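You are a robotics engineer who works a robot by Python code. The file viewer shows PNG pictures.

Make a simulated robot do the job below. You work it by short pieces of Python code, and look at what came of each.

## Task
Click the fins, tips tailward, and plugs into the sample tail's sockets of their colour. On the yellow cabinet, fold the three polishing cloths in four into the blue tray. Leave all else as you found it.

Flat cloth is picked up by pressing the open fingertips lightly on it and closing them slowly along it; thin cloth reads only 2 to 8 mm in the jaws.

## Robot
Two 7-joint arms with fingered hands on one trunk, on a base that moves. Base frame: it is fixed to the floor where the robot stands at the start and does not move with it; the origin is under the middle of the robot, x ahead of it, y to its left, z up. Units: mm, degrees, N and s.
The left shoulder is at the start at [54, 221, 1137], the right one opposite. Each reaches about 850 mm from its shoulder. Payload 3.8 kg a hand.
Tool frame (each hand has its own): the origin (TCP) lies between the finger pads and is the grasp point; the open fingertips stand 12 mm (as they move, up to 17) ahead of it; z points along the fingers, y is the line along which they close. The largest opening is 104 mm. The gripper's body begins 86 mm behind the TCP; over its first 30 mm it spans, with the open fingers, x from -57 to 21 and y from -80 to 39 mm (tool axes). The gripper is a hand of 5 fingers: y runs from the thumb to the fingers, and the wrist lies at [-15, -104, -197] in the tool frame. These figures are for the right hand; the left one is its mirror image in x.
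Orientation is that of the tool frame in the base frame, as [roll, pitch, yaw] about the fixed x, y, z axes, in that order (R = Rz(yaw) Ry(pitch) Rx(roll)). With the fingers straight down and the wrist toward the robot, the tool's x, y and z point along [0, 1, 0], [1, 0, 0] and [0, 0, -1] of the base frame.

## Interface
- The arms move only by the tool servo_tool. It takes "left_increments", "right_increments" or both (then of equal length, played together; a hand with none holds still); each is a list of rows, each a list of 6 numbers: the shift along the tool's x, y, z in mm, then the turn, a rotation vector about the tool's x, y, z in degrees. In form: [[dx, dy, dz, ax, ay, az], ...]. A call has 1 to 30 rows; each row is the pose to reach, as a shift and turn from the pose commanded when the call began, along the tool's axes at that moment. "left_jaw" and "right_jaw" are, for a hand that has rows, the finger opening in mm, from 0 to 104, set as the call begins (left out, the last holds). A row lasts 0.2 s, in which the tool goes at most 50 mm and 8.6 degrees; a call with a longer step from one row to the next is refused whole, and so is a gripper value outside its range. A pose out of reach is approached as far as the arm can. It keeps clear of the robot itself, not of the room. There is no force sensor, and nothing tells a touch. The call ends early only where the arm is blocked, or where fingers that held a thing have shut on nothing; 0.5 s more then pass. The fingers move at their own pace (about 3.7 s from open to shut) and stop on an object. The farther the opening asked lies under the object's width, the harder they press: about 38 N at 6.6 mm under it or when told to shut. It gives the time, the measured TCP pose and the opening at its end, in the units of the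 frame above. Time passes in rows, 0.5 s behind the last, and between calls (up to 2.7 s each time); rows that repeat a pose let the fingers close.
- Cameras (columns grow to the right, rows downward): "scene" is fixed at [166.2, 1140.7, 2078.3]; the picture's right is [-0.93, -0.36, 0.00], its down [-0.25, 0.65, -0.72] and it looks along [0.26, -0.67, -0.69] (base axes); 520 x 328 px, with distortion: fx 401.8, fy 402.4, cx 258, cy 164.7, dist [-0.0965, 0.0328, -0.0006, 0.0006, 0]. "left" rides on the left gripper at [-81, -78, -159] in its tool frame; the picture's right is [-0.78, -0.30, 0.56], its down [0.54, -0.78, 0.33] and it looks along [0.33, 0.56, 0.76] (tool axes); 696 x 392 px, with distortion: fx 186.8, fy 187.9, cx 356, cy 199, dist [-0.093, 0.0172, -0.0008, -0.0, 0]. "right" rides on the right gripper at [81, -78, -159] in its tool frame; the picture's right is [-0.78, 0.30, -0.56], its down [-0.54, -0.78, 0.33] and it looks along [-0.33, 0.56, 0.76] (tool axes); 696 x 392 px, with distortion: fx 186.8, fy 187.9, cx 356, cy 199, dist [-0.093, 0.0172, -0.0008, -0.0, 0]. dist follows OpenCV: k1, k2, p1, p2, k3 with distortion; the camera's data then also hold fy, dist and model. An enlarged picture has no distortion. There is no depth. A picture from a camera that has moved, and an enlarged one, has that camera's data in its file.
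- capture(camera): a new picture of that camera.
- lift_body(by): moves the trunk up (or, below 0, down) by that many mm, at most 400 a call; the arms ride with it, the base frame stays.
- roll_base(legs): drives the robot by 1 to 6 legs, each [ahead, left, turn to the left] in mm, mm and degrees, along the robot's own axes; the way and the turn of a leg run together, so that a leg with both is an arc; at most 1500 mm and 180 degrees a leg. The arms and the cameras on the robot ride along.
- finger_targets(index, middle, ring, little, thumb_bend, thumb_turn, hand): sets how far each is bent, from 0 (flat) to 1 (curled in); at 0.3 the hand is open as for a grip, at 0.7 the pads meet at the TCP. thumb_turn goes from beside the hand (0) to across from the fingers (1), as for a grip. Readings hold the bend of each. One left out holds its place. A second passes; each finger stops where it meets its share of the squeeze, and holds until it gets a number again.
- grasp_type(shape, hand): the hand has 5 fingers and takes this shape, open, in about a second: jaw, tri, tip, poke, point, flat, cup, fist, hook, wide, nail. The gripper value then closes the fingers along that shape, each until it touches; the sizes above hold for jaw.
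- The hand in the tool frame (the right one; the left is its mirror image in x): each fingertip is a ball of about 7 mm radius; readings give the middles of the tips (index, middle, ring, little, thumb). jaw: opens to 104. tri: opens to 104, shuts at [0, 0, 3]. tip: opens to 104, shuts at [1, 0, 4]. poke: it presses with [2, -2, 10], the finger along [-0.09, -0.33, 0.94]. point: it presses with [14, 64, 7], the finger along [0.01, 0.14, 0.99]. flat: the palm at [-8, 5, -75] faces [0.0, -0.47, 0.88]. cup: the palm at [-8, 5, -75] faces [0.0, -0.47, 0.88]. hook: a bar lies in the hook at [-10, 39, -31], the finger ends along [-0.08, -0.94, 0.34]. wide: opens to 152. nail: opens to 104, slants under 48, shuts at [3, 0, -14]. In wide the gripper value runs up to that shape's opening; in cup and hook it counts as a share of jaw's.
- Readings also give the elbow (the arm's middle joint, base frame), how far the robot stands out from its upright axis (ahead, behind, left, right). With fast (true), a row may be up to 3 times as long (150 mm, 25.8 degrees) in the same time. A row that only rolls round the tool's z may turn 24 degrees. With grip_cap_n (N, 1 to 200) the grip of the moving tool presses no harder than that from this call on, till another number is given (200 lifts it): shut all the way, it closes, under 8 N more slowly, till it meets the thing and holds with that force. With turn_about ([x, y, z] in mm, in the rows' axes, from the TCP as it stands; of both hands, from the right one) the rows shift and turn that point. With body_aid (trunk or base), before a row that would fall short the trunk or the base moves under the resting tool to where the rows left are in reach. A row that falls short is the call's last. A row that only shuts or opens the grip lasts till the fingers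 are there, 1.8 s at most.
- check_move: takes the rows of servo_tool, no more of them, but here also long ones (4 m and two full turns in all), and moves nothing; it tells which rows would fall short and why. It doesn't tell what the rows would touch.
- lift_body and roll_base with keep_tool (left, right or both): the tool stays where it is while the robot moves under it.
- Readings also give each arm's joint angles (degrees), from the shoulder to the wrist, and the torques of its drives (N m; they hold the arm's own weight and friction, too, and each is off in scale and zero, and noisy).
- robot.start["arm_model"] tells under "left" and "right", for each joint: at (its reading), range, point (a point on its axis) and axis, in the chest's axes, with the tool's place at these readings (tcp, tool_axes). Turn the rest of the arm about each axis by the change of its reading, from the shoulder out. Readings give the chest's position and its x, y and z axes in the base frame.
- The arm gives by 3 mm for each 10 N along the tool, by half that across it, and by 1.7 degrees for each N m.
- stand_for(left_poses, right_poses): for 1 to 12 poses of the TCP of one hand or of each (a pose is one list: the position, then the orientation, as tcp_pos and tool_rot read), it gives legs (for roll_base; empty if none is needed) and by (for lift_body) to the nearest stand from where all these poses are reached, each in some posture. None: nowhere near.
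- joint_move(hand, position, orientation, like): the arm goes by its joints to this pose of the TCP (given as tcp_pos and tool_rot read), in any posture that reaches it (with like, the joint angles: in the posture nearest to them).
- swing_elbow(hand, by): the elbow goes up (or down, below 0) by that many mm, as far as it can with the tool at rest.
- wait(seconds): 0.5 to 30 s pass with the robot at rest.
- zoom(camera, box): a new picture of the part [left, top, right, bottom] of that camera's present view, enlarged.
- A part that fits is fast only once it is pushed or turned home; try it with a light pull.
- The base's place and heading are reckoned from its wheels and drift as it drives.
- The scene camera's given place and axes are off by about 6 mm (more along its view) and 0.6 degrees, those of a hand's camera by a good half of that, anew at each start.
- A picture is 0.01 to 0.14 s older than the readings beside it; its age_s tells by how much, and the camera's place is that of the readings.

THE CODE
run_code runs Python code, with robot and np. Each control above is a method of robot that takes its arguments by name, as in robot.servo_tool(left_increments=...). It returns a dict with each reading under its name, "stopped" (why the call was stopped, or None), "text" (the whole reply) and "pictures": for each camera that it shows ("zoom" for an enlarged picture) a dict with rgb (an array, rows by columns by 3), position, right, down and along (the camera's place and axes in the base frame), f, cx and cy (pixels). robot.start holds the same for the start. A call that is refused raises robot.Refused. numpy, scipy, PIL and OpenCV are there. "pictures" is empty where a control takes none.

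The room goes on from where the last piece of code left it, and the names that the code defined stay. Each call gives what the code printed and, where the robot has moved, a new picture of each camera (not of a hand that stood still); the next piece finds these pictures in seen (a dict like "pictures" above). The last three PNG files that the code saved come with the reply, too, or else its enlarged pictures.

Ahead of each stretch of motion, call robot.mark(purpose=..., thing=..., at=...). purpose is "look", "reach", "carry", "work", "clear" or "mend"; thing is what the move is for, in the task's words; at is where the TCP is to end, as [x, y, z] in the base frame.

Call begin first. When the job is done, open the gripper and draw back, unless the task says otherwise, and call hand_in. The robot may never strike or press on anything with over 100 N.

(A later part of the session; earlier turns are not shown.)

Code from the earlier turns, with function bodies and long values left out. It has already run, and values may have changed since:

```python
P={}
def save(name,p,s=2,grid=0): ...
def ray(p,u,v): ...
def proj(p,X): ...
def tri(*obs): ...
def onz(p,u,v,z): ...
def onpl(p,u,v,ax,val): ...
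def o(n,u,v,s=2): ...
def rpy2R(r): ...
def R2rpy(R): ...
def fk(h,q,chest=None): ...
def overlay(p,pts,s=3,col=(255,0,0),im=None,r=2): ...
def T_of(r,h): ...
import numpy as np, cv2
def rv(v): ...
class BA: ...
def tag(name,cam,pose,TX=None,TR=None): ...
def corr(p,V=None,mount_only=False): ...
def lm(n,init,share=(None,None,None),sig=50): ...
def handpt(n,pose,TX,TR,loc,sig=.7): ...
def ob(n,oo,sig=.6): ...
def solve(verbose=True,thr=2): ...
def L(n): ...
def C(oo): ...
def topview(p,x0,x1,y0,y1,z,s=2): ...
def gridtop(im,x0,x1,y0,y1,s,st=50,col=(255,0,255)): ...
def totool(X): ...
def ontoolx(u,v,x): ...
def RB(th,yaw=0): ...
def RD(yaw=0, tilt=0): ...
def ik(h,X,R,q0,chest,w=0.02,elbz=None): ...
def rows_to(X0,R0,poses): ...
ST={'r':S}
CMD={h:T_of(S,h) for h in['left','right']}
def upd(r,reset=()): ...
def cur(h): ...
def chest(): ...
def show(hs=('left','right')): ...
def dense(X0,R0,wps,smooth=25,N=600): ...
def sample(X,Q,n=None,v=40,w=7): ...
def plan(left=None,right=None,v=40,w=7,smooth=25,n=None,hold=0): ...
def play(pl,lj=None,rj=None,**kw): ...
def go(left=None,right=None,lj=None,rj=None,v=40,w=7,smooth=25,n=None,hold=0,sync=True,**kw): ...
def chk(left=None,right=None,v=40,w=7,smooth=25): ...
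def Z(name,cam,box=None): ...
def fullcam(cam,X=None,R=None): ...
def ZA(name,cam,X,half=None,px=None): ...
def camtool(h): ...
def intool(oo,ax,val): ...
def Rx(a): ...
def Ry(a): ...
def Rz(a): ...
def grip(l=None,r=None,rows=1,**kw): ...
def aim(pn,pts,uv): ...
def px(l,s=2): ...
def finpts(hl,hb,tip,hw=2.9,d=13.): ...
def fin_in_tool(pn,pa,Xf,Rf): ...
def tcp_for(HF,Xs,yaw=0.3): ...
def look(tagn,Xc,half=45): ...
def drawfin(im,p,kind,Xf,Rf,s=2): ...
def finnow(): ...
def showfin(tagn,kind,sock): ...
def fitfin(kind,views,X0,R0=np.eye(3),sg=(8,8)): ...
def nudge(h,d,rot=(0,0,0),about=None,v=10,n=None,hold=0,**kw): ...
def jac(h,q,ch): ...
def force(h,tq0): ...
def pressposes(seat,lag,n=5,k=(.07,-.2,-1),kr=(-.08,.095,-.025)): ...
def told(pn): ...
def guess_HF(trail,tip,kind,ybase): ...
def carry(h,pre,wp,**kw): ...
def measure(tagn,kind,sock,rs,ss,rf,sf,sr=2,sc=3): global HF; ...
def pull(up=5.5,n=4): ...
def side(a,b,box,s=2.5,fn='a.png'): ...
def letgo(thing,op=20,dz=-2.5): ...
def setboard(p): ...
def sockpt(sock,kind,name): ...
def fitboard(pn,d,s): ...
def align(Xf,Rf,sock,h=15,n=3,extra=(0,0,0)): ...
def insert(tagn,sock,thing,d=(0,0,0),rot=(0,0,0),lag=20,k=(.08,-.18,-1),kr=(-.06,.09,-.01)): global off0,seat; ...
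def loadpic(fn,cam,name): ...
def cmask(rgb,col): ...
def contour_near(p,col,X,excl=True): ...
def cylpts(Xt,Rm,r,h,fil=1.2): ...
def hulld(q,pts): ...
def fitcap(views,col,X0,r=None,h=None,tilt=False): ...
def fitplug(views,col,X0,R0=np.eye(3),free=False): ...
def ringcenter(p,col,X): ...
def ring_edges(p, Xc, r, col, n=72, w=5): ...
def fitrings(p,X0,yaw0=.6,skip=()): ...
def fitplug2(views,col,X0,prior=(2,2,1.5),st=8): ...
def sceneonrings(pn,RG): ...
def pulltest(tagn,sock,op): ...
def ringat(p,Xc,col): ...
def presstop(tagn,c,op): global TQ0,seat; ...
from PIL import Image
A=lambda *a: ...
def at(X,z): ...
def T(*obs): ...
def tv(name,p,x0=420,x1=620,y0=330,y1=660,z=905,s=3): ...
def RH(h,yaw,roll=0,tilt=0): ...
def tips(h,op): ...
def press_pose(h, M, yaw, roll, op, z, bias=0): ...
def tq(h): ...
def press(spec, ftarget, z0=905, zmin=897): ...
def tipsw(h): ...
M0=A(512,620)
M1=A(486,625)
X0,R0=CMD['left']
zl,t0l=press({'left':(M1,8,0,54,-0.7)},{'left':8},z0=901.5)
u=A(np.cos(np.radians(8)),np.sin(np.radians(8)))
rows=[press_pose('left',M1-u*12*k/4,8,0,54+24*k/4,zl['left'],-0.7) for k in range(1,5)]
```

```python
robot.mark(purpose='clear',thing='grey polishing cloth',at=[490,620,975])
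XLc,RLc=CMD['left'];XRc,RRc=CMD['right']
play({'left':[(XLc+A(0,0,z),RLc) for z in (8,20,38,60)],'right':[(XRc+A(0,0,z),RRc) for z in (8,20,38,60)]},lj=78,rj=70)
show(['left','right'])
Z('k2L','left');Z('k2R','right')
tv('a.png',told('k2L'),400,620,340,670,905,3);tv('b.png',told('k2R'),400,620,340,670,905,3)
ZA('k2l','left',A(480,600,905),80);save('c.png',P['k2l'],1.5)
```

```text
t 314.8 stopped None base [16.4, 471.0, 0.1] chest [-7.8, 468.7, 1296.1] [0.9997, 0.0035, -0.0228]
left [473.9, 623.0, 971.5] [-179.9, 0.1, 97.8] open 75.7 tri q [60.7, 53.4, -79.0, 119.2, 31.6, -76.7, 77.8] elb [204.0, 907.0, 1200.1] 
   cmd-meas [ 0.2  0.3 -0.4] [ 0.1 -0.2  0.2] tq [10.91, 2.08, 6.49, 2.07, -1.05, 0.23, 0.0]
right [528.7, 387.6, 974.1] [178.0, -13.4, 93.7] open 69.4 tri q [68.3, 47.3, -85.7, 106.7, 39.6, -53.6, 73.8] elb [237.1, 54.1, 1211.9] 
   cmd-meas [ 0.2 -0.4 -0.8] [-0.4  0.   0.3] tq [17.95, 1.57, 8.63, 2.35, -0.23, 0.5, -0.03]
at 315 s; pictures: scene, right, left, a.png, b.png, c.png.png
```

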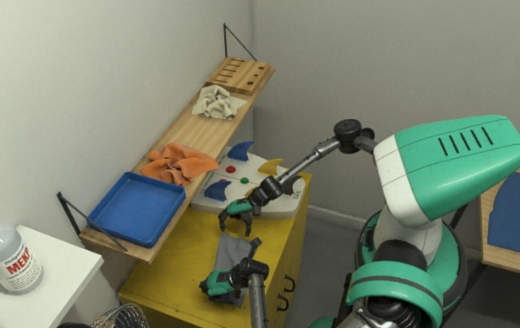

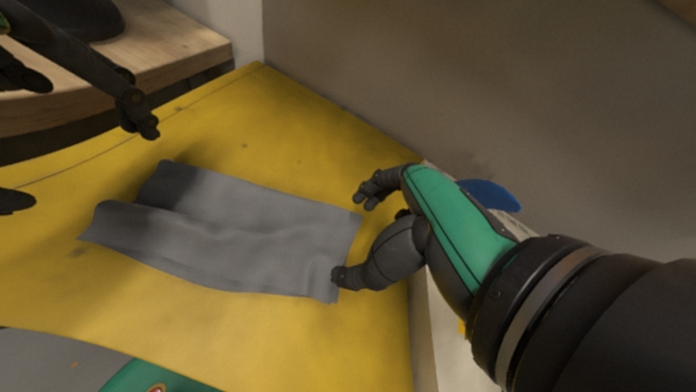

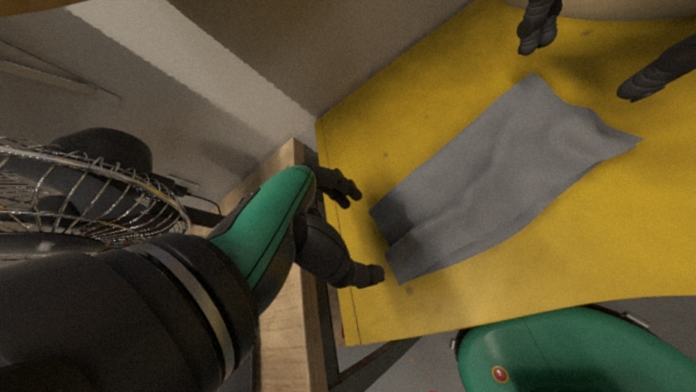

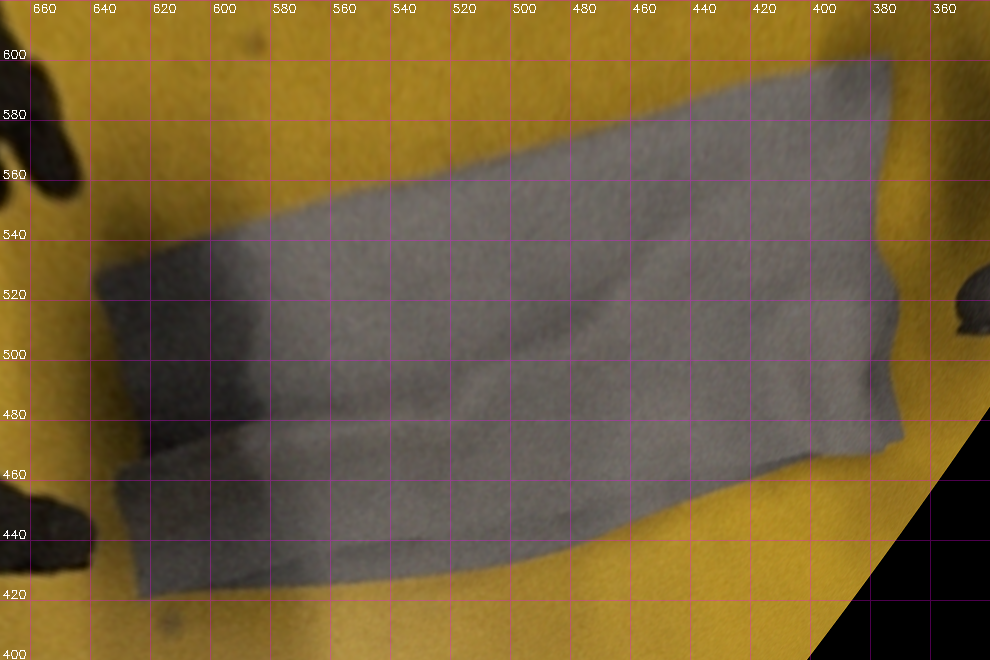

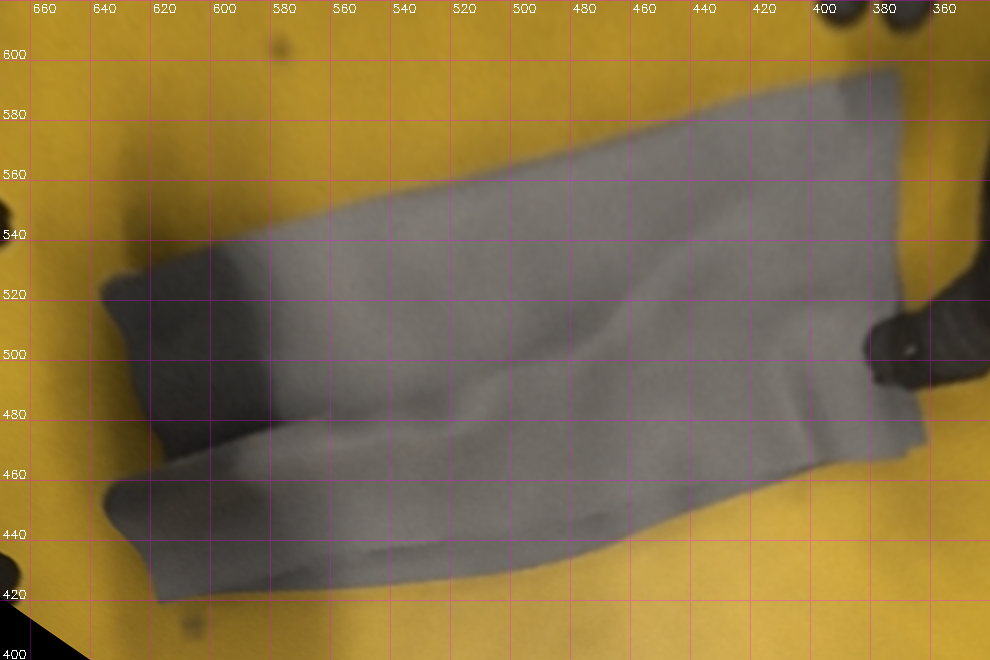

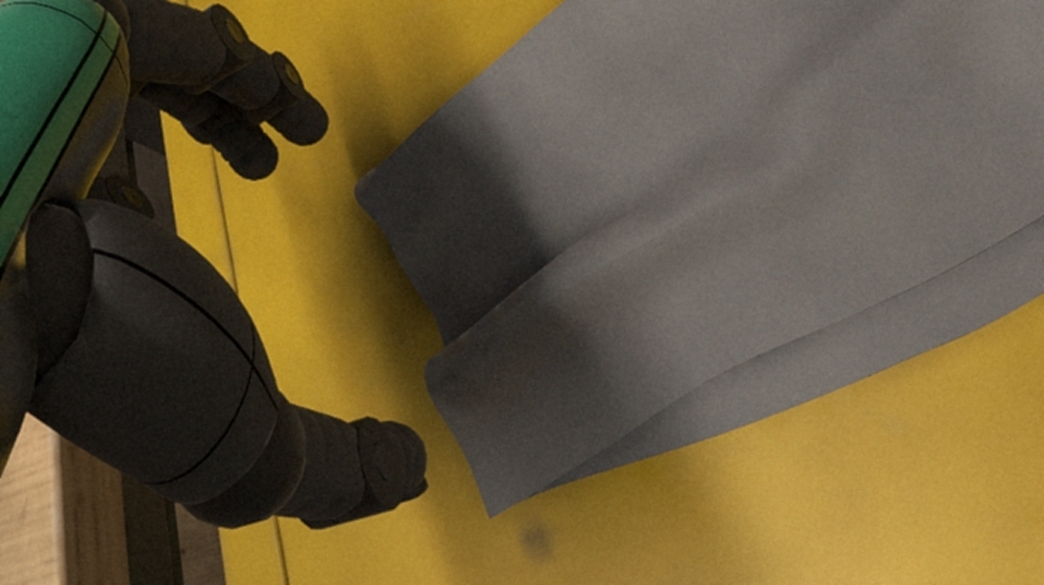

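```python
def dirv(a): return A(np.cos(np.radians(a)),np.sin(np.radians(a)))
def pair(Cxy,psi,d,z,rl,rr,op,dl=(0,0)):
    n=dirv(psi+90)
    return press_pose('left',np.array(Cxy)+d*n+np.array(dl),psi,rl,op,z),press_pose('right',np.array(Cxy)-d*n,psi,rr,op,z)
def wrist(h,X,R): return X+R@A(-15 if h=='right' else 15,-104,-197)
def camc(h,X,R): return X+R@A(85 if h=='right' else -85,-83,-171)
Cc=A(505,495)
W=[pair(A(503,500),-20,95,965,12,25,48,(0,5)),pair(A(504,497),-55,60,955,18,30,48,(0,5)),pair(Cc,-81,45,940,18,31,48,(0,5)),pair(Cc,-81,45,915,18,31,48,(0,5))]
Lw=[w[0] for w in W];Rw=[w[1] for w in W]
for l,r_ in W: print(wrist('left',*l).round(),wrist('right',*r_).round(),np.linalg.norm(camc('left',*l)-camc('right',*r_)).round())
chk(left=Lw,right=Rw)
q=np.array(ST['r']['right_joint angles'])
for r_ in Rw:
    o_=ik('right',r_[0],r_[1],q,chest());print(o_);q=np.array(o_[0])
```

```text
[ 447.  685. 1161.] [ 324.  364. 1141.] 140.0
[ 546.  675. 1143.] [ 296.  503. 1121.] 103.0
[ 604.  635. 1128.] [ 333.  594. 1104.] 74.0
[ 604.  635. 1103.] [ 333.  594. 1079.] 74.0
15 rows: every row is in reach
(array([ 56.  ,  47.11, -82.35, 123.  ,  13.51, -73.56, 113.13]), np.float64(0.013595637592032675), array([[  32.43,  316.74, 1295.39],
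       [  32.67,  247.64, 1295.39],
       [  81.62,  183.72, 1260.88],
       [ 215.39,   54.3 , 1171.27],
       [ 266.83,  148.49, 1151.69],
       [ 323.78,  363.82, 1141.29],
       [ 364.32,  367.41, 1104.37]]))
(array([  49.  ,   19.64,  -82.02,  109.85,    0.12, -110.82,  140.09]), np.float64(0.011082292165970427), array([[  32.43,  316.74, 1295.39],
       [  32.67,  247.64, 1295.39],
       [  93.81,  218.54, 1239.84],
       [ 246.4 ,  177.91, 1106.63],
       [ 277.53,  282.14, 1098.49],
       [ 295.2 ,  503.27, 1121.06],
       [ 333.19,  484.07, 1086.3 ]]))
(array([  22.64,  -11.03,  -53.5 ,   85.22,  -43.25, -115.  ,  129.79]), np.float64(0.028405496912208242), array([[  32.43,  316.74, 1295.39],
       [  32.67,  247.64, 1295.39],
       [  63.89,  264.63, 1215.33],
       [ 151.38,  327.35, 1039.03],
       [ 215.66,  415.47, 1040.9 ],
       [ 332.34,  594.76, 1103.85],
       [ 358.62,  560.8 , 1069.55]]))
(array([  21.4 ,  -10.9 ,  -53.55,   82.05,  -43.01, -112.03,  132.7 ]), np.float64(0.0008304660428348869), array([[  32.43,  316.74, 1295.39],
       [  32.67,  247.64, 1295.39],
       [  62.16,  264.42, 1214.64],
       [ 145.86,  326.71, 1036.34],
       [ 210.91,  414.1 , 1030.66],
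       [ 332.35,  594.78, 1078.86],
       [ 358.63,  560.82, 1044.56]]))
at 315 s; pictures: scene
```

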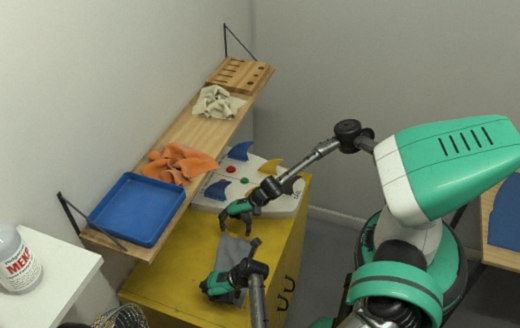

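```python
def pairT(C3,psi,d,rl,rr,tilt=0,dl=(0,0)):
    n=np.append(dirv(psi+90),0)
    return (np.array(C3,float)+d*n+np.append(dl,0),RH('left',psi,rl,tilt)),(np.array(C3,float)-d*n,RH('right',psi,rr,tilt))
def shelfd(w): 
    dx=max(0,605-w[0]);dz=max(0,1213-w[2],w[2]-1232);return np.hypot(dx,dz)
W2=[pairT((503,495,925),-80,44,18,31,4,(0,5)),pairT((494,495,955),-72,44,18,30,4,(0,5)),pairT((484,495,992),-57,44,20,27,4,(0,5)),pairT((490,495,1045),-30,44,23,24,6,(0,5)),pairT((540,495,1055),0,44,23,23,12,(0,5))]
for l,r_ in W2: print(wrist('left',*l).round(),shelfd(wrist('left',*l)).round(),np.linalg.norm(camc('left',*l)-camc('right',*r_)).round())
chk(left=Lw+[w[0] for w in W2],right=Rw+[w[1] for w in W2],v=60,w=12)
q=np.array(o_[0])
for l,r_ in W2:
    oo=ik('right',r_[0],r_[1],q,chest());q=np.array(oo[0]);print(q.round(),round(oo[1],2),oo[2][3].round())
```

```text
[ 598.  636. 1100.] 113.0 71.0
[ 569.  648. 1130.] 90.0 69.0
[ 523.  665. 1165.] 95.0 66.0
[ 448.  675. 1209.] 157.0 65.0
[ 397.  625. 1207.] 208.0 54.0
16 rows: every row is in reach
[  20.   -9.  -53.   85.  -41. -110.  132.] 0.0 [ 142.  318. 1032.]
[  20.   -4.  -55.   96.  -39. -111.  122.] 0.0 [ 141.  293. 1026.]
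[  21.    4.  -54.  110.  -31. -109.  107.] 0.0 [ 148.  253. 1026.]
[ 26.  14. -47. 122. -11. -99.  85.] 0.01 [ 172.  196. 1042.]
[ 33.  24. -39. 113.  15. -72.  60.] 0.01 [ 195.  147. 1072.]
at 315 s; pictures: scene
```

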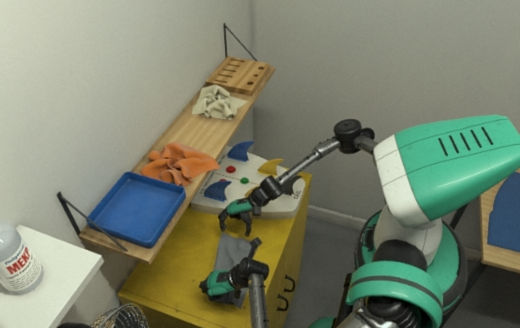

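```python
robot.mark(purpose='reach',thing='grey polishing cloth, centre line',at=[550,505,916])
pl_=plan(left=Lw,right=Rw,v=25,w=8)
print(len(pl_['left']),[int(np.linalg.norm(camc('left',*l)-camc('right',*r_))) for l,r_ in zip(pl_['left'],pl_['right'])])
play(pl_,lj=48,rj=48)
show(['left','right'])
print(tipsw('left'),tipsw('right'))
Z('k2L','left');Z('k2R','right')
def tvt(name,pn,h,**kw):
    x0,x1,y0,y1,s=kw.get('box',(400,620,340,670,3));z=kw.get('z',905)
    im=gridtop(topview(told(pn),x0,x1,y0,y1,z,s),x0,x1,y0,y1,s,20).copy()
    import cv2
    for t in tipsw(h): cv2.circle(im,(int((y1-t[1])*s),int((x1-t[0])*s)),int(7*s),(0,255,0),1)
    Image.fromarray(im).save(name)
tvt('a.png','k2L','left');tvt('b.png','k2R','right')
```

```text
14 [107, 109, 117, 128, 128, 118, 110, 104, 99, 92, 83, 76, 74, 73]
t 318.9 stopped None base [16.4, 471.0, 0.1] chest [-7.1, 468.8, 1294.9] [0.9997, 0.0035, -0.0236]
left [549.8, 506.3, 927.9] [175.9, 17.9, 8.8] open 47.4 tri q [66.2, 13.9, -70.7, 38.7, 110.1, -73.4, -62.9] elb [298.0, 733.9, 1180.0] 
   cmd-meas [ 0.7  1.1 -0.2] [0.2 0.1 0.1] tq [17.4, 0.54, 4.5, 2.51, 1.1, 0.14, 0.07]
right [459.3, 489.5, 929.4] [174.0, -31.1, 8.6] open 47.9 tri q [25.7, -8.5, -57.9, 82.1, -36.0, -115.2, 136.5] elb [165.1, 315.9, 1040.9] 
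   cmd-meas [-0.6 -1.4 -1.2] [-0.2  0.1  0.3] tq [11.78, -5.21, 1.11, 6.05, -0.62, 0.14, -0.03]
[[545.4 474.5 928.6]
 [562.  476.7 923.9]
 [543.8 537.2 922.5]] [[472.  460.2 932.7]
 [457.8 457.4 923.7]
 [456.9 521.2 923.2]]
at 319 s; pictures: scene, right, left, a.png, b.png
```

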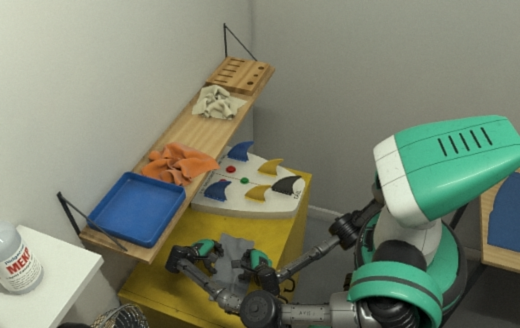

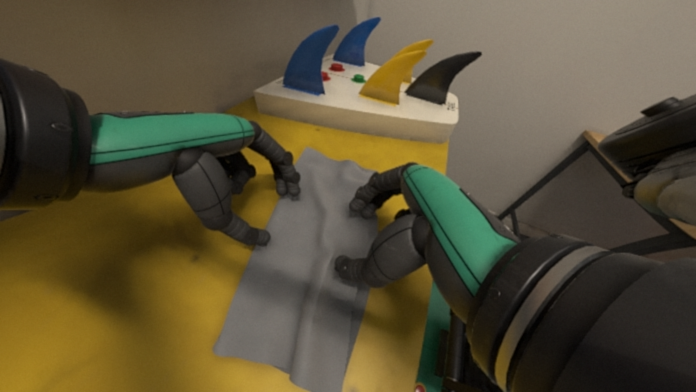

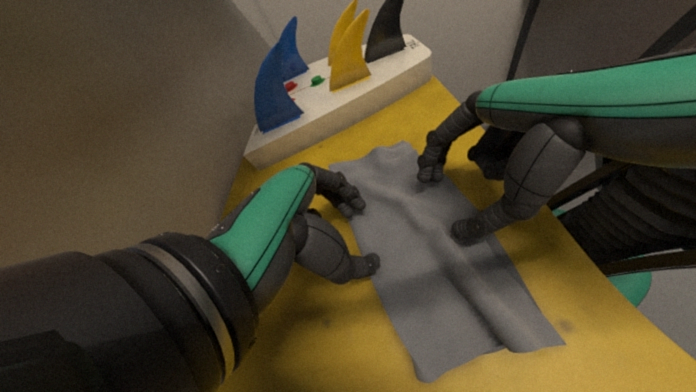

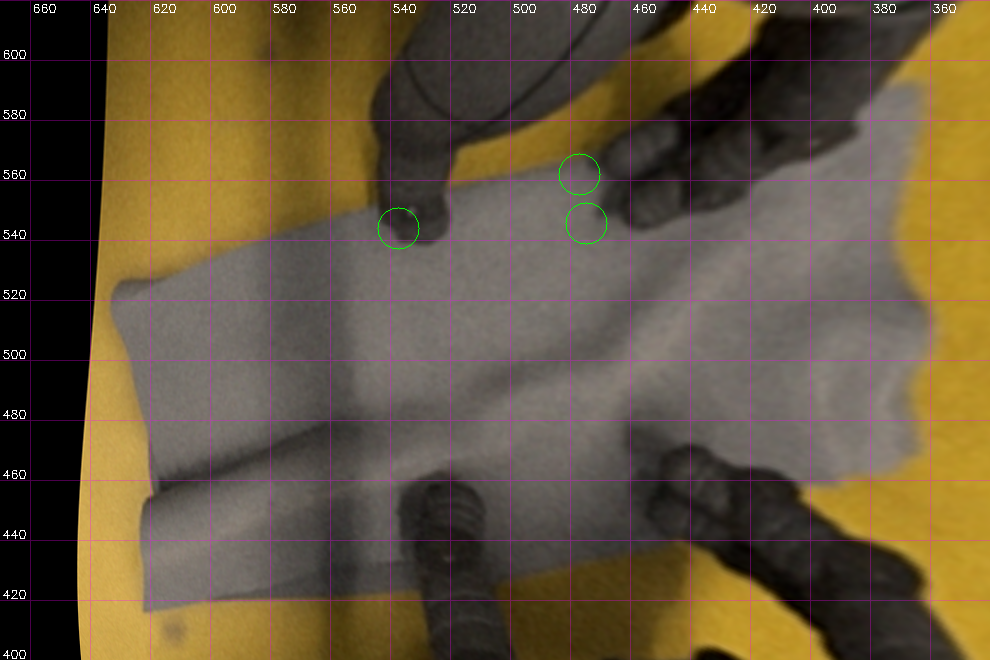

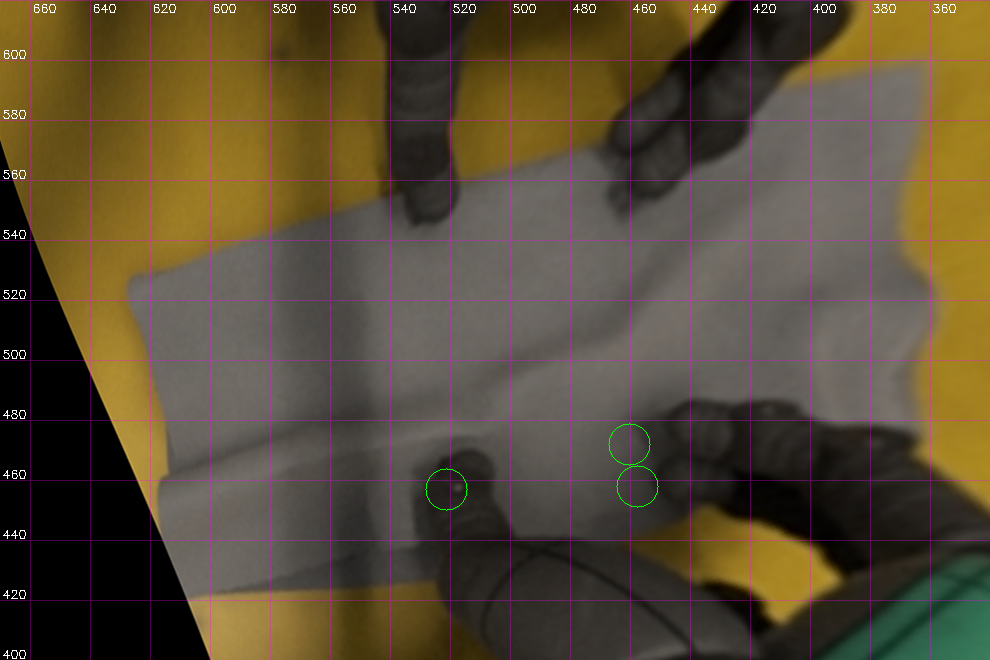

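```python
ML=A(546,499.5);MR=A(462,486.5)
play({'left':[press_pose('left',ML,-80,18,48,909)],'right':[press_pose('right',MR,-80,30,48,909)]})
zz,t0=press({'left':(ML,-80,18,48),'right':(MR,-80,30,48)},{'left':5,'right':5},z0=902.5)
print(tipsw('left'),tipsw('right'))
robot.mark(purpose='work',thing='grey polishing cloth, second fold',at=[540,495,1055])
pL=press_pose('left',ML,-80,18,48,zz['left']);pR=press_pose('right',MR,-80,30,48,zz['right'])
play({'left':[pL]*3,'right':[pR]*3},lj=0,rj=0,grip_cap_n=15)
print(ST['r']['left_opening'],ST['r']['right_opening'],ST['r']['t'])
print(tipsw('left'),tipsw('right'))
ZA('k2l','left',A(505,495,910),90);ZA('k3r','right',A(505,495,910),90)
save('a.png',P['k2l'],1.5);save('c.png',P['k3r'],1.5)
```

```text
[('left', 902.5, np.float64(7.2), np.float64(3.3)), ('right', 902.5, np.float64(2.0), np.float64(1.7))]
[('left', 902.5, np.float64(6.4), np.float64(3.3)), ('right', np.float64(901.1), np.float64(1.4), np.float64(1.8))]
[('left', 902.5, np.float64(7.4), np.float64(3.4)), ('right', np.float64(899.6), np.float64(5.1), np.float64(3.1))]
[[543.2 466.6 919.1]
 [559.8 469.2 914.4]
 [539.9 529.2 913.5]] [[473.2 458.7 918.9]
 [458.  455.6 910.3]
 [458.9 519.8 912.2]]
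0.0 0.0 325.2
[[536.9 494.4 918. ]
 [553.4 496.3 912.9]
 [542.  510.8 914.9]] [[469.9 484.9 918.3]
 [454.8 479.2 911. ]
 [460.7 497.4 912.4]]
at 325 s; pictures: scene, right, left, a.png.png, c.png.png
```

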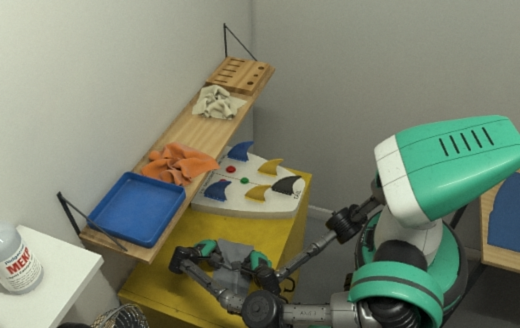

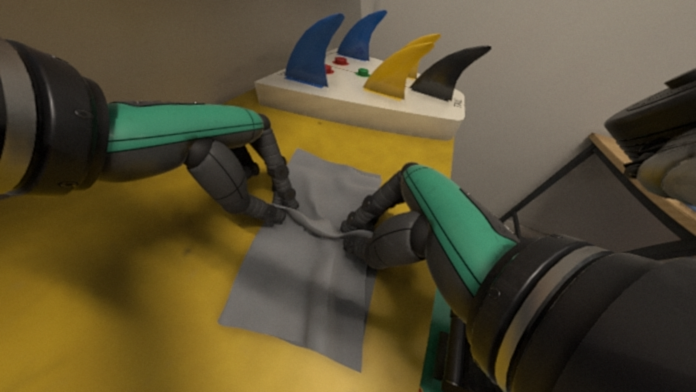

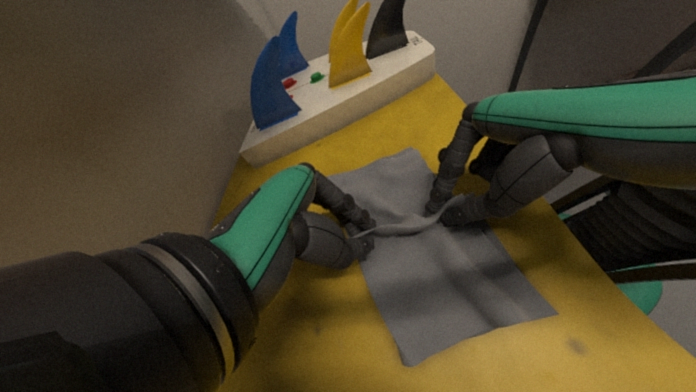

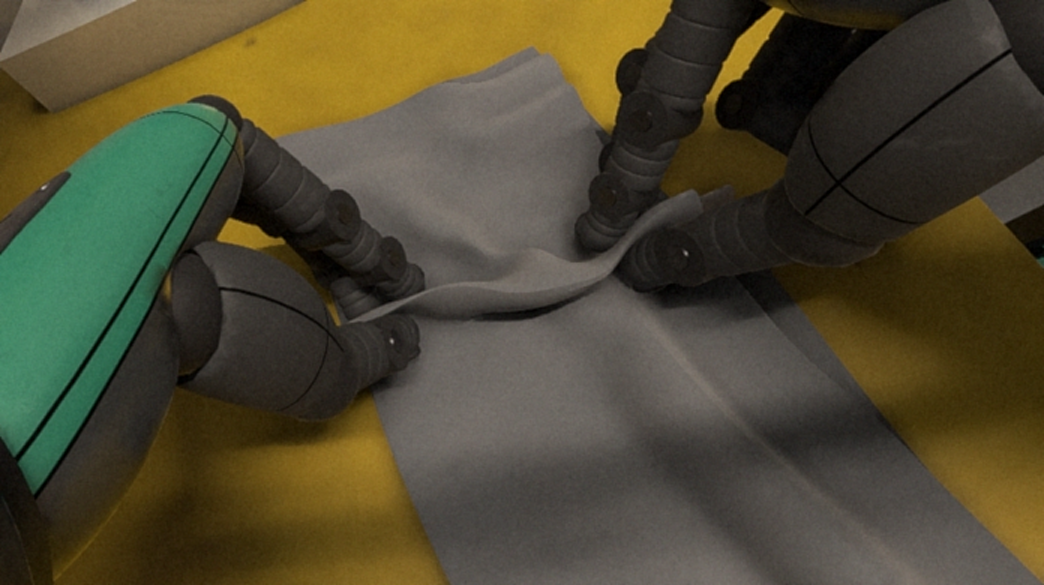

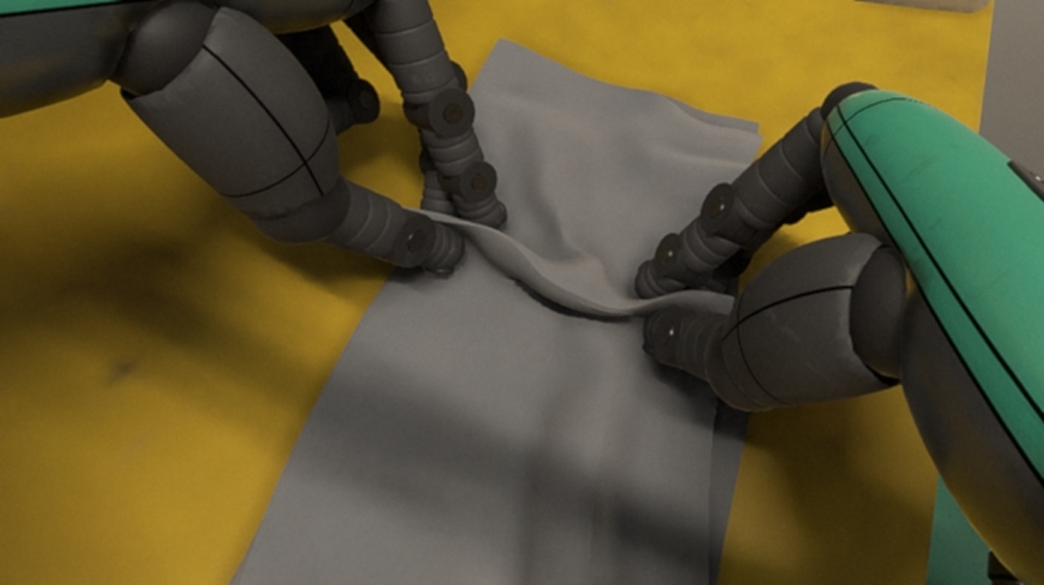

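```python
def pairQ(C3,psi,d,rl,rr,tilt=0,t0=3):
    n=np.append(dirv(psi+90),0);Q=Rz(psi)@Ry(-tilt)
    return (np.array(C3,float)+d*n,Q@RH('left',0,rl,t0)),(np.array(C3,float)-d*n,Q@RH('right',0,rr,t0))
print(R2rpy(Ry(-10)@RD(0)),R2rpy(RD(0,10)))
W2=[pairQ((504,493,924),-81,43,18,30),pairQ((503,493,936),-79,43.5,18,30),pairQ((495,493,962),-72,44,18,30),pairQ((486,494,997),-57,44,20,27),pairQ((492,495,1045),-30,44,23,24),pairQ((555,495,1058),0,44,23,23,8)]
pl_=plan(left=[w[0] for w in W2],right=[w[1] for w in W2],v=16,w=6,smooth=12)
print(len(pl_['left']),[int(np.linalg.norm(l[0]-r_[0])) for l,r_ in zip(pl_['left'],pl_['right'])],min(shelfd(wrist('left',*l)) for l in pl_['left']))
play(pl_)
show(['left','right'])
ZA('k2l','left',A(555,495,990),90);ZA('k3r','right',A(555,495,990),90);ZA('k3s','scene',A(555,495,990),90)
save('a.png',P['k2l'],1.5);save('c.png',P['k3r'],1.5);save('b.png',P['k3s'],2)
```

```text
[170.   0.  90.] [170.   0.  90.]
18 [87, 86, 86, 87, 87, 87, 87, 85, 85, 85, 86, 86, 85, 84, 85, 86, 87, 87] 79.51257977814376
t 329.4 stopped None base [16.4, 471.0, 0.1] chest [-7.4, 468.5, 1295.7] [0.9997, 0.0035, -0.0232]
left [554.9, 537.9, 1058.0] [168.6, 22.7, 86.4] open 0.0 tri q [67.0, 49.6, -76.0, 111.1, 36.7, -51.4, 78.9] elb [225.9, 893.9, 1214.0] 
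   cmd-meas [0.1 1.1 0. ] [-0.1 -0.3  0.3] tq [13.07, 1.99, 7.25, 1.51, -0.74, 0.55, 0.01]
right [555.2, 450.8, 1059.1] [168.0, -23.1, 93.3] open 0.0 tri q [40.5, 29.3, -45.5, 109.0, 23.5, -66.9, 61.7] elb [216.9, 123.9, 1102.9] 
   cmd-meas [-0.2  0.2 -1.1] [-0.4  0.3  0.2] tq [16.25, 0.33, 6.33, 5.01, -0.36, 0.75, 0.04]
at 330 s; pictures: scene, right, left, a.png.png, c.png.png, b.png.png
```

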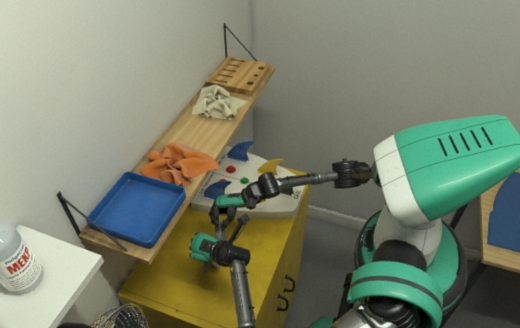

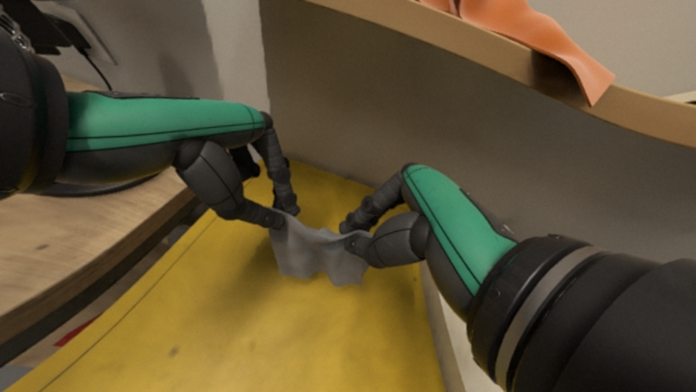

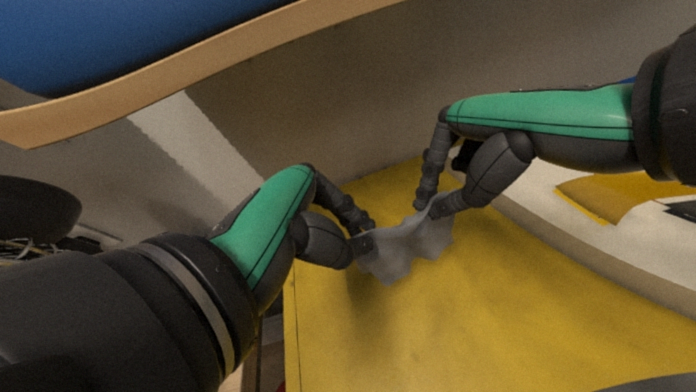

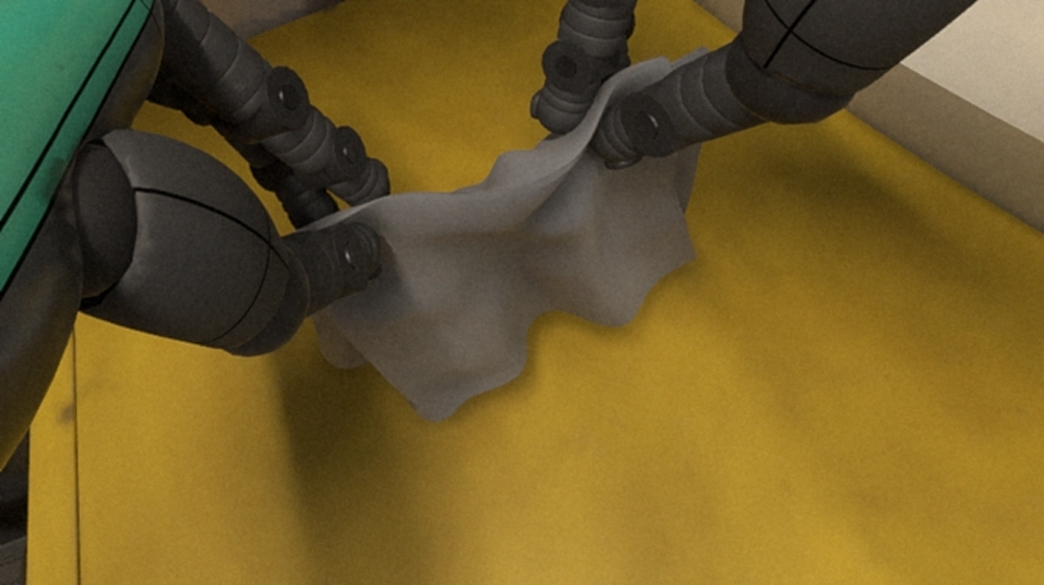

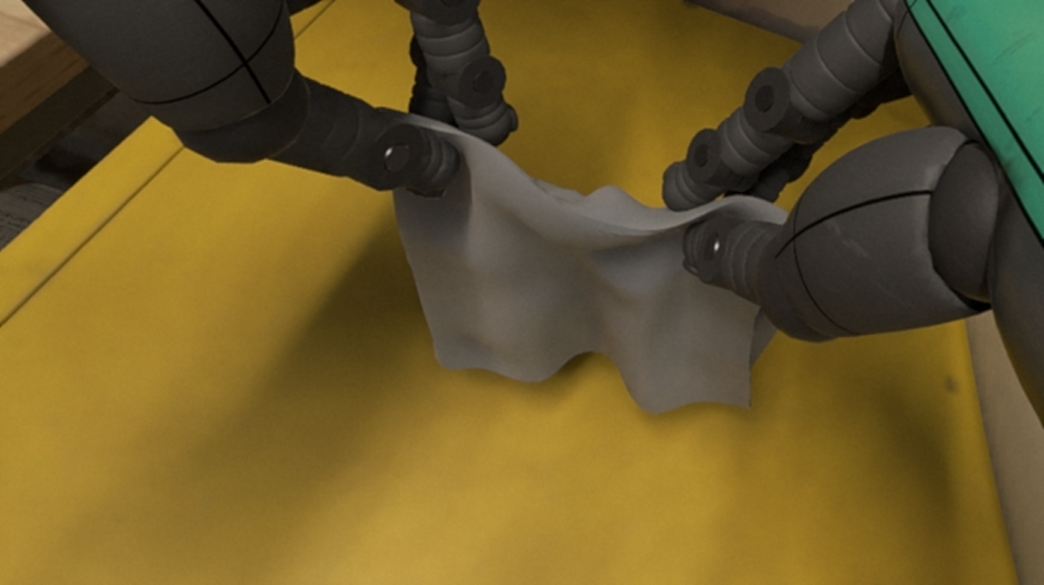

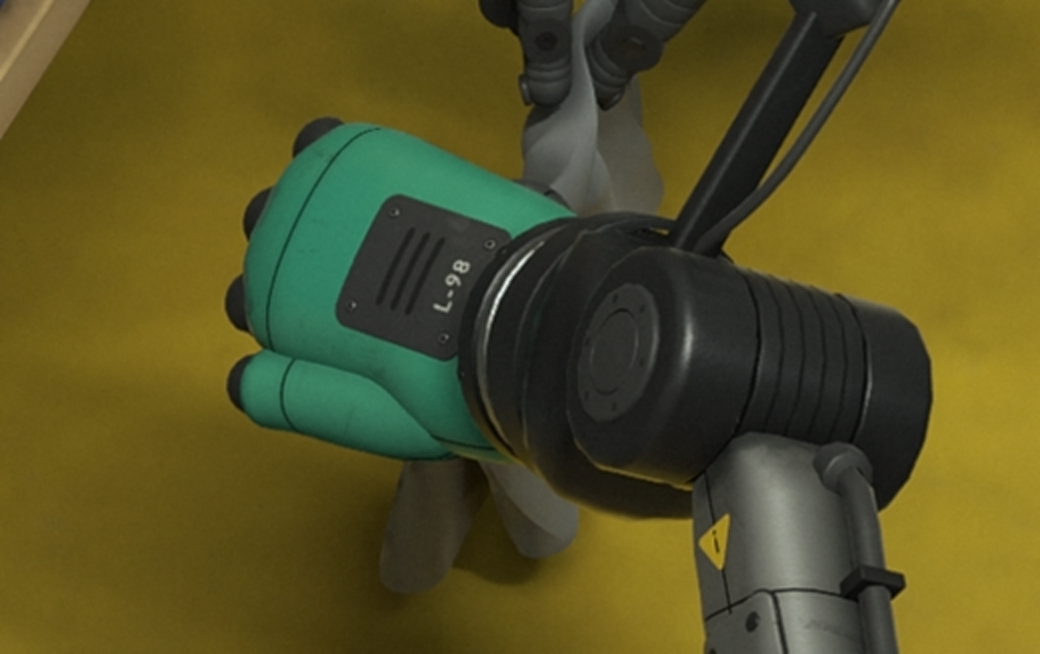

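```python
x0=570;zf=903;yc=495
W2=[pairQ((x0+4,yc,zf+152),0,47,23,23,20),pairQ((x0,yc,zf+127),0,48,23,23,26),pairQ((x0-55,yc,zf+80),0,48,23,23,24),pairQ((x0-110,yc,zf+40),0,48,23,23,17),pairQ((x0-135,yc,zf+22),0,48,23,23,12)]
pl_=plan(left=[w[0] for w in W2],right=[w[1] for w in W2],v=16,w=6,smooth=12)
print(len(pl_['left']))
play(pl_)
show(['left','right'])
Z('k2L','left');Z('k2R','right')
tvt('a.png','k2R','right',box=(400,620,380,610,4),z=907)
ZA('k3r','right',A(500,495,910),90);ZA('k3s','scene',A(500,495,910),90)
save('c.png',P['k3r'],1.5);save('b.png',P['k3s'],2)
```

```text
16
t 333.9 stopped None base [16.4, 471.0, 0.1] chest [-7.7, 468.5, 1295.8] [0.9997, 0.0036, -0.0229]
left [434.5, 542.2, 925.2] [163.8, 22.4, 85.0] open 0.0 tri q [39.1, 56.4, -78.8, 123.6, -6.7, -48.7, 101.5] elb [149.0, 918.0, 1152.0] 
   cmd-meas [ 0.5  0.8 -0.2] [-0.1  0.2 -0.1] tq [8.25, 6.5, 5.92, 3.84, -1.3, 0.0, 0.02]
right [435.0, 448.5, 926.4] [163.6, -22.8, 94.9] open 0.0 tri q [11.5, 36.8, -50.1, 121.0, -7.3, -52.8, 75.4] elb [96.0, 91.0, 1055.0] 
   cmd-meas [ 0.  -1.5 -1.4] [-0.4  0.3  0.3] tq [8.92, 2.36, 4.45, 5.09, -0.6, 0.24, -0.1]
at 334 s; pictures: scene, right, left, a.png, c.png.png, b.png.png
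```

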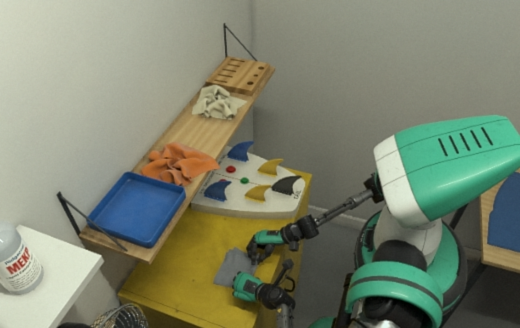

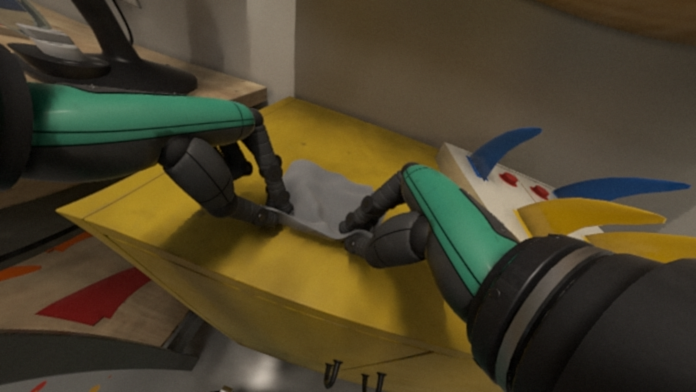

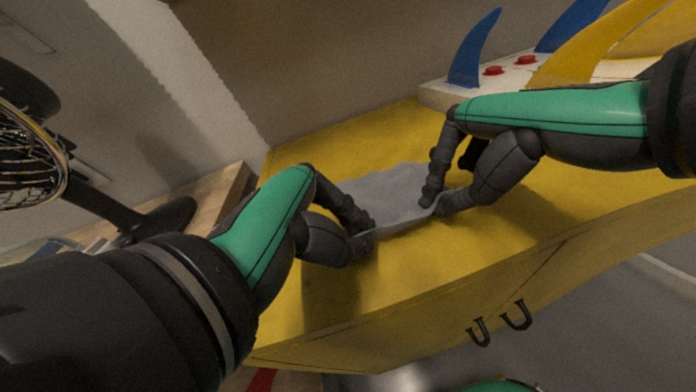

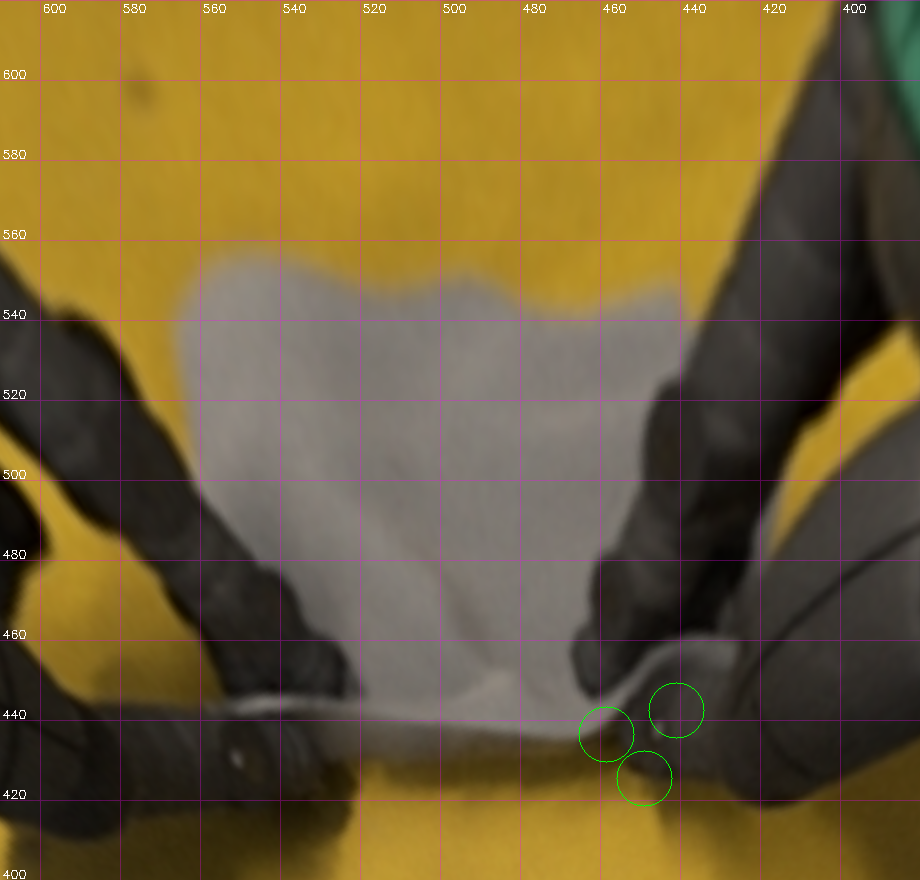

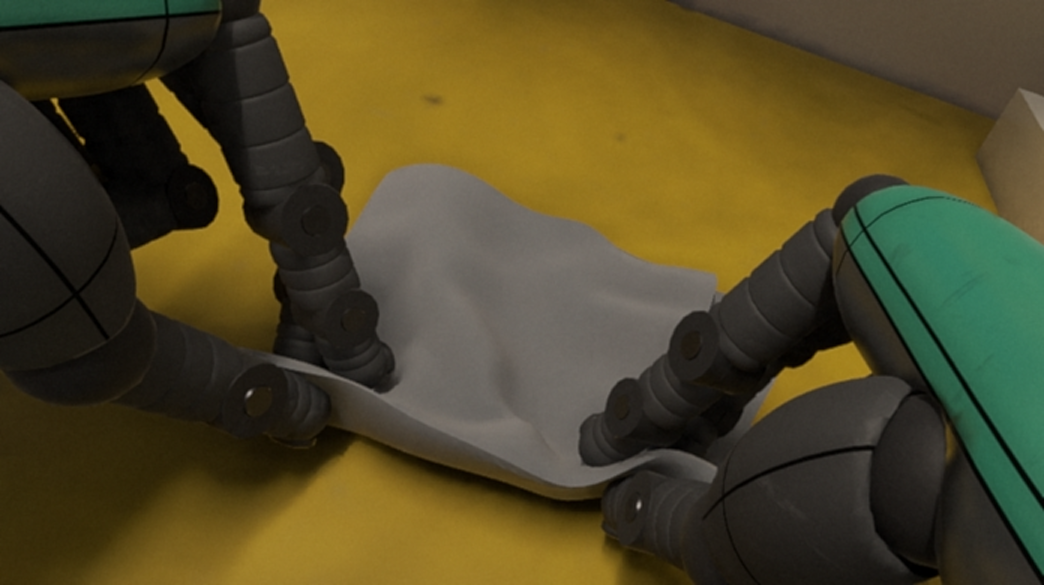

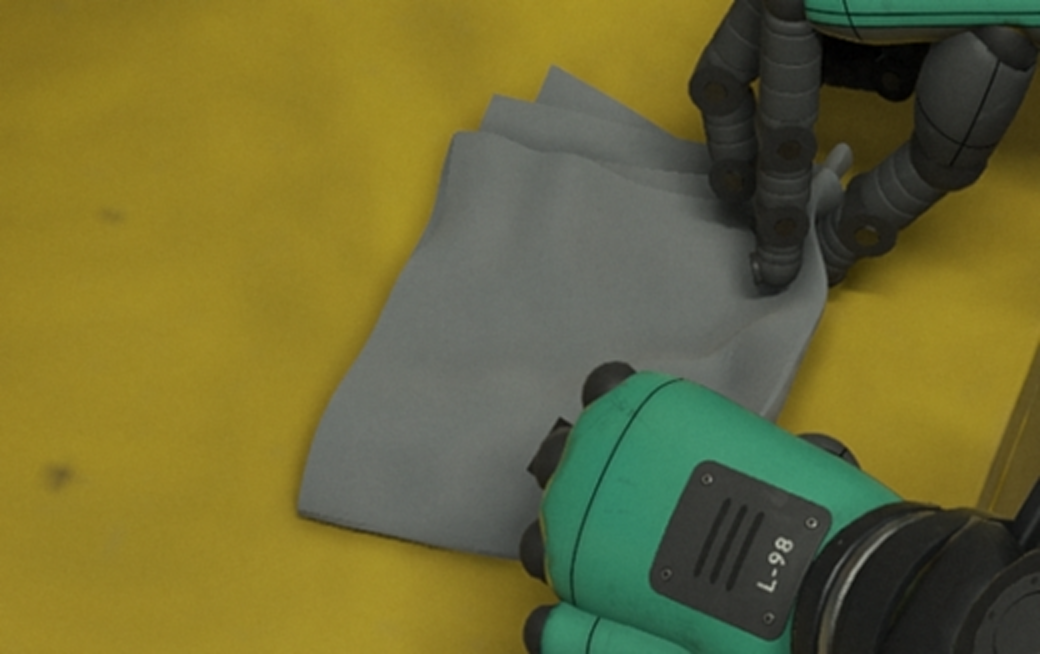

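```python
show(['left','right'])
ps=corr('k3s')
for uv,z in [((456,133),912),((496,96),908),((553,66),904),((298,513),910),((845,145),935)]: print(uv,onz(ps,*px(uv,2),z).round(1))
ZA('tr','scene',A(715,600,1250),125);save('a.png',P['tr'],2)
tv('b.png',corr('tr'),590,840,480,730,1266,3.5)
tv('c.png',ps,400,600,390,600,908,4)
```

```text
t 333.9 stopped None base [16.4, 471.0, 0.1] chest [-7.7, 468.5, 1295.8] [0.9997, 0.0036, -0.0229]
left [434.5, 542.2, 925.2] [163.8, 22.4, 85.0] open 0.0 tri q [39.1, 56.4, -78.8, 123.6, -6.7, -48.7, 101.5] elb [149.0, 918.0, 1152.0] 
   cmd-meas [ 0.5  0.8 -0.2] [-0.1  0.2 -0.1] tq [8.25, 6.5, 5.92, 3.84, -1.3, 0.0, 0.02]
right [435.0, 448.5, 926.4] [163.6, -22.8, 94.9] open 0.0 tri q [11.5, 36.8, -50.1, 121.0, -7.3, -52.8, 75.4] elb [96.0, 91.0, 1055.0] 
   cmd-meas [ 0.  -1.5 -1.4] [-0.4  0.3  0.3] tq [8.92, 2.36, 4.45, 5.09, -0.6, 0.24, -0.1]
(456, 133) [542.8 444.  912. ]
(496, 96) [538.1 425.9 908. ]
(553, 66) [527.6 408.  904. ]
(298, 513) [535.7 569.7 910. ]
(845, 145) [429.6 424.  935. ]
at 334 s; pictures: a.png.png, b.png, c.png
```

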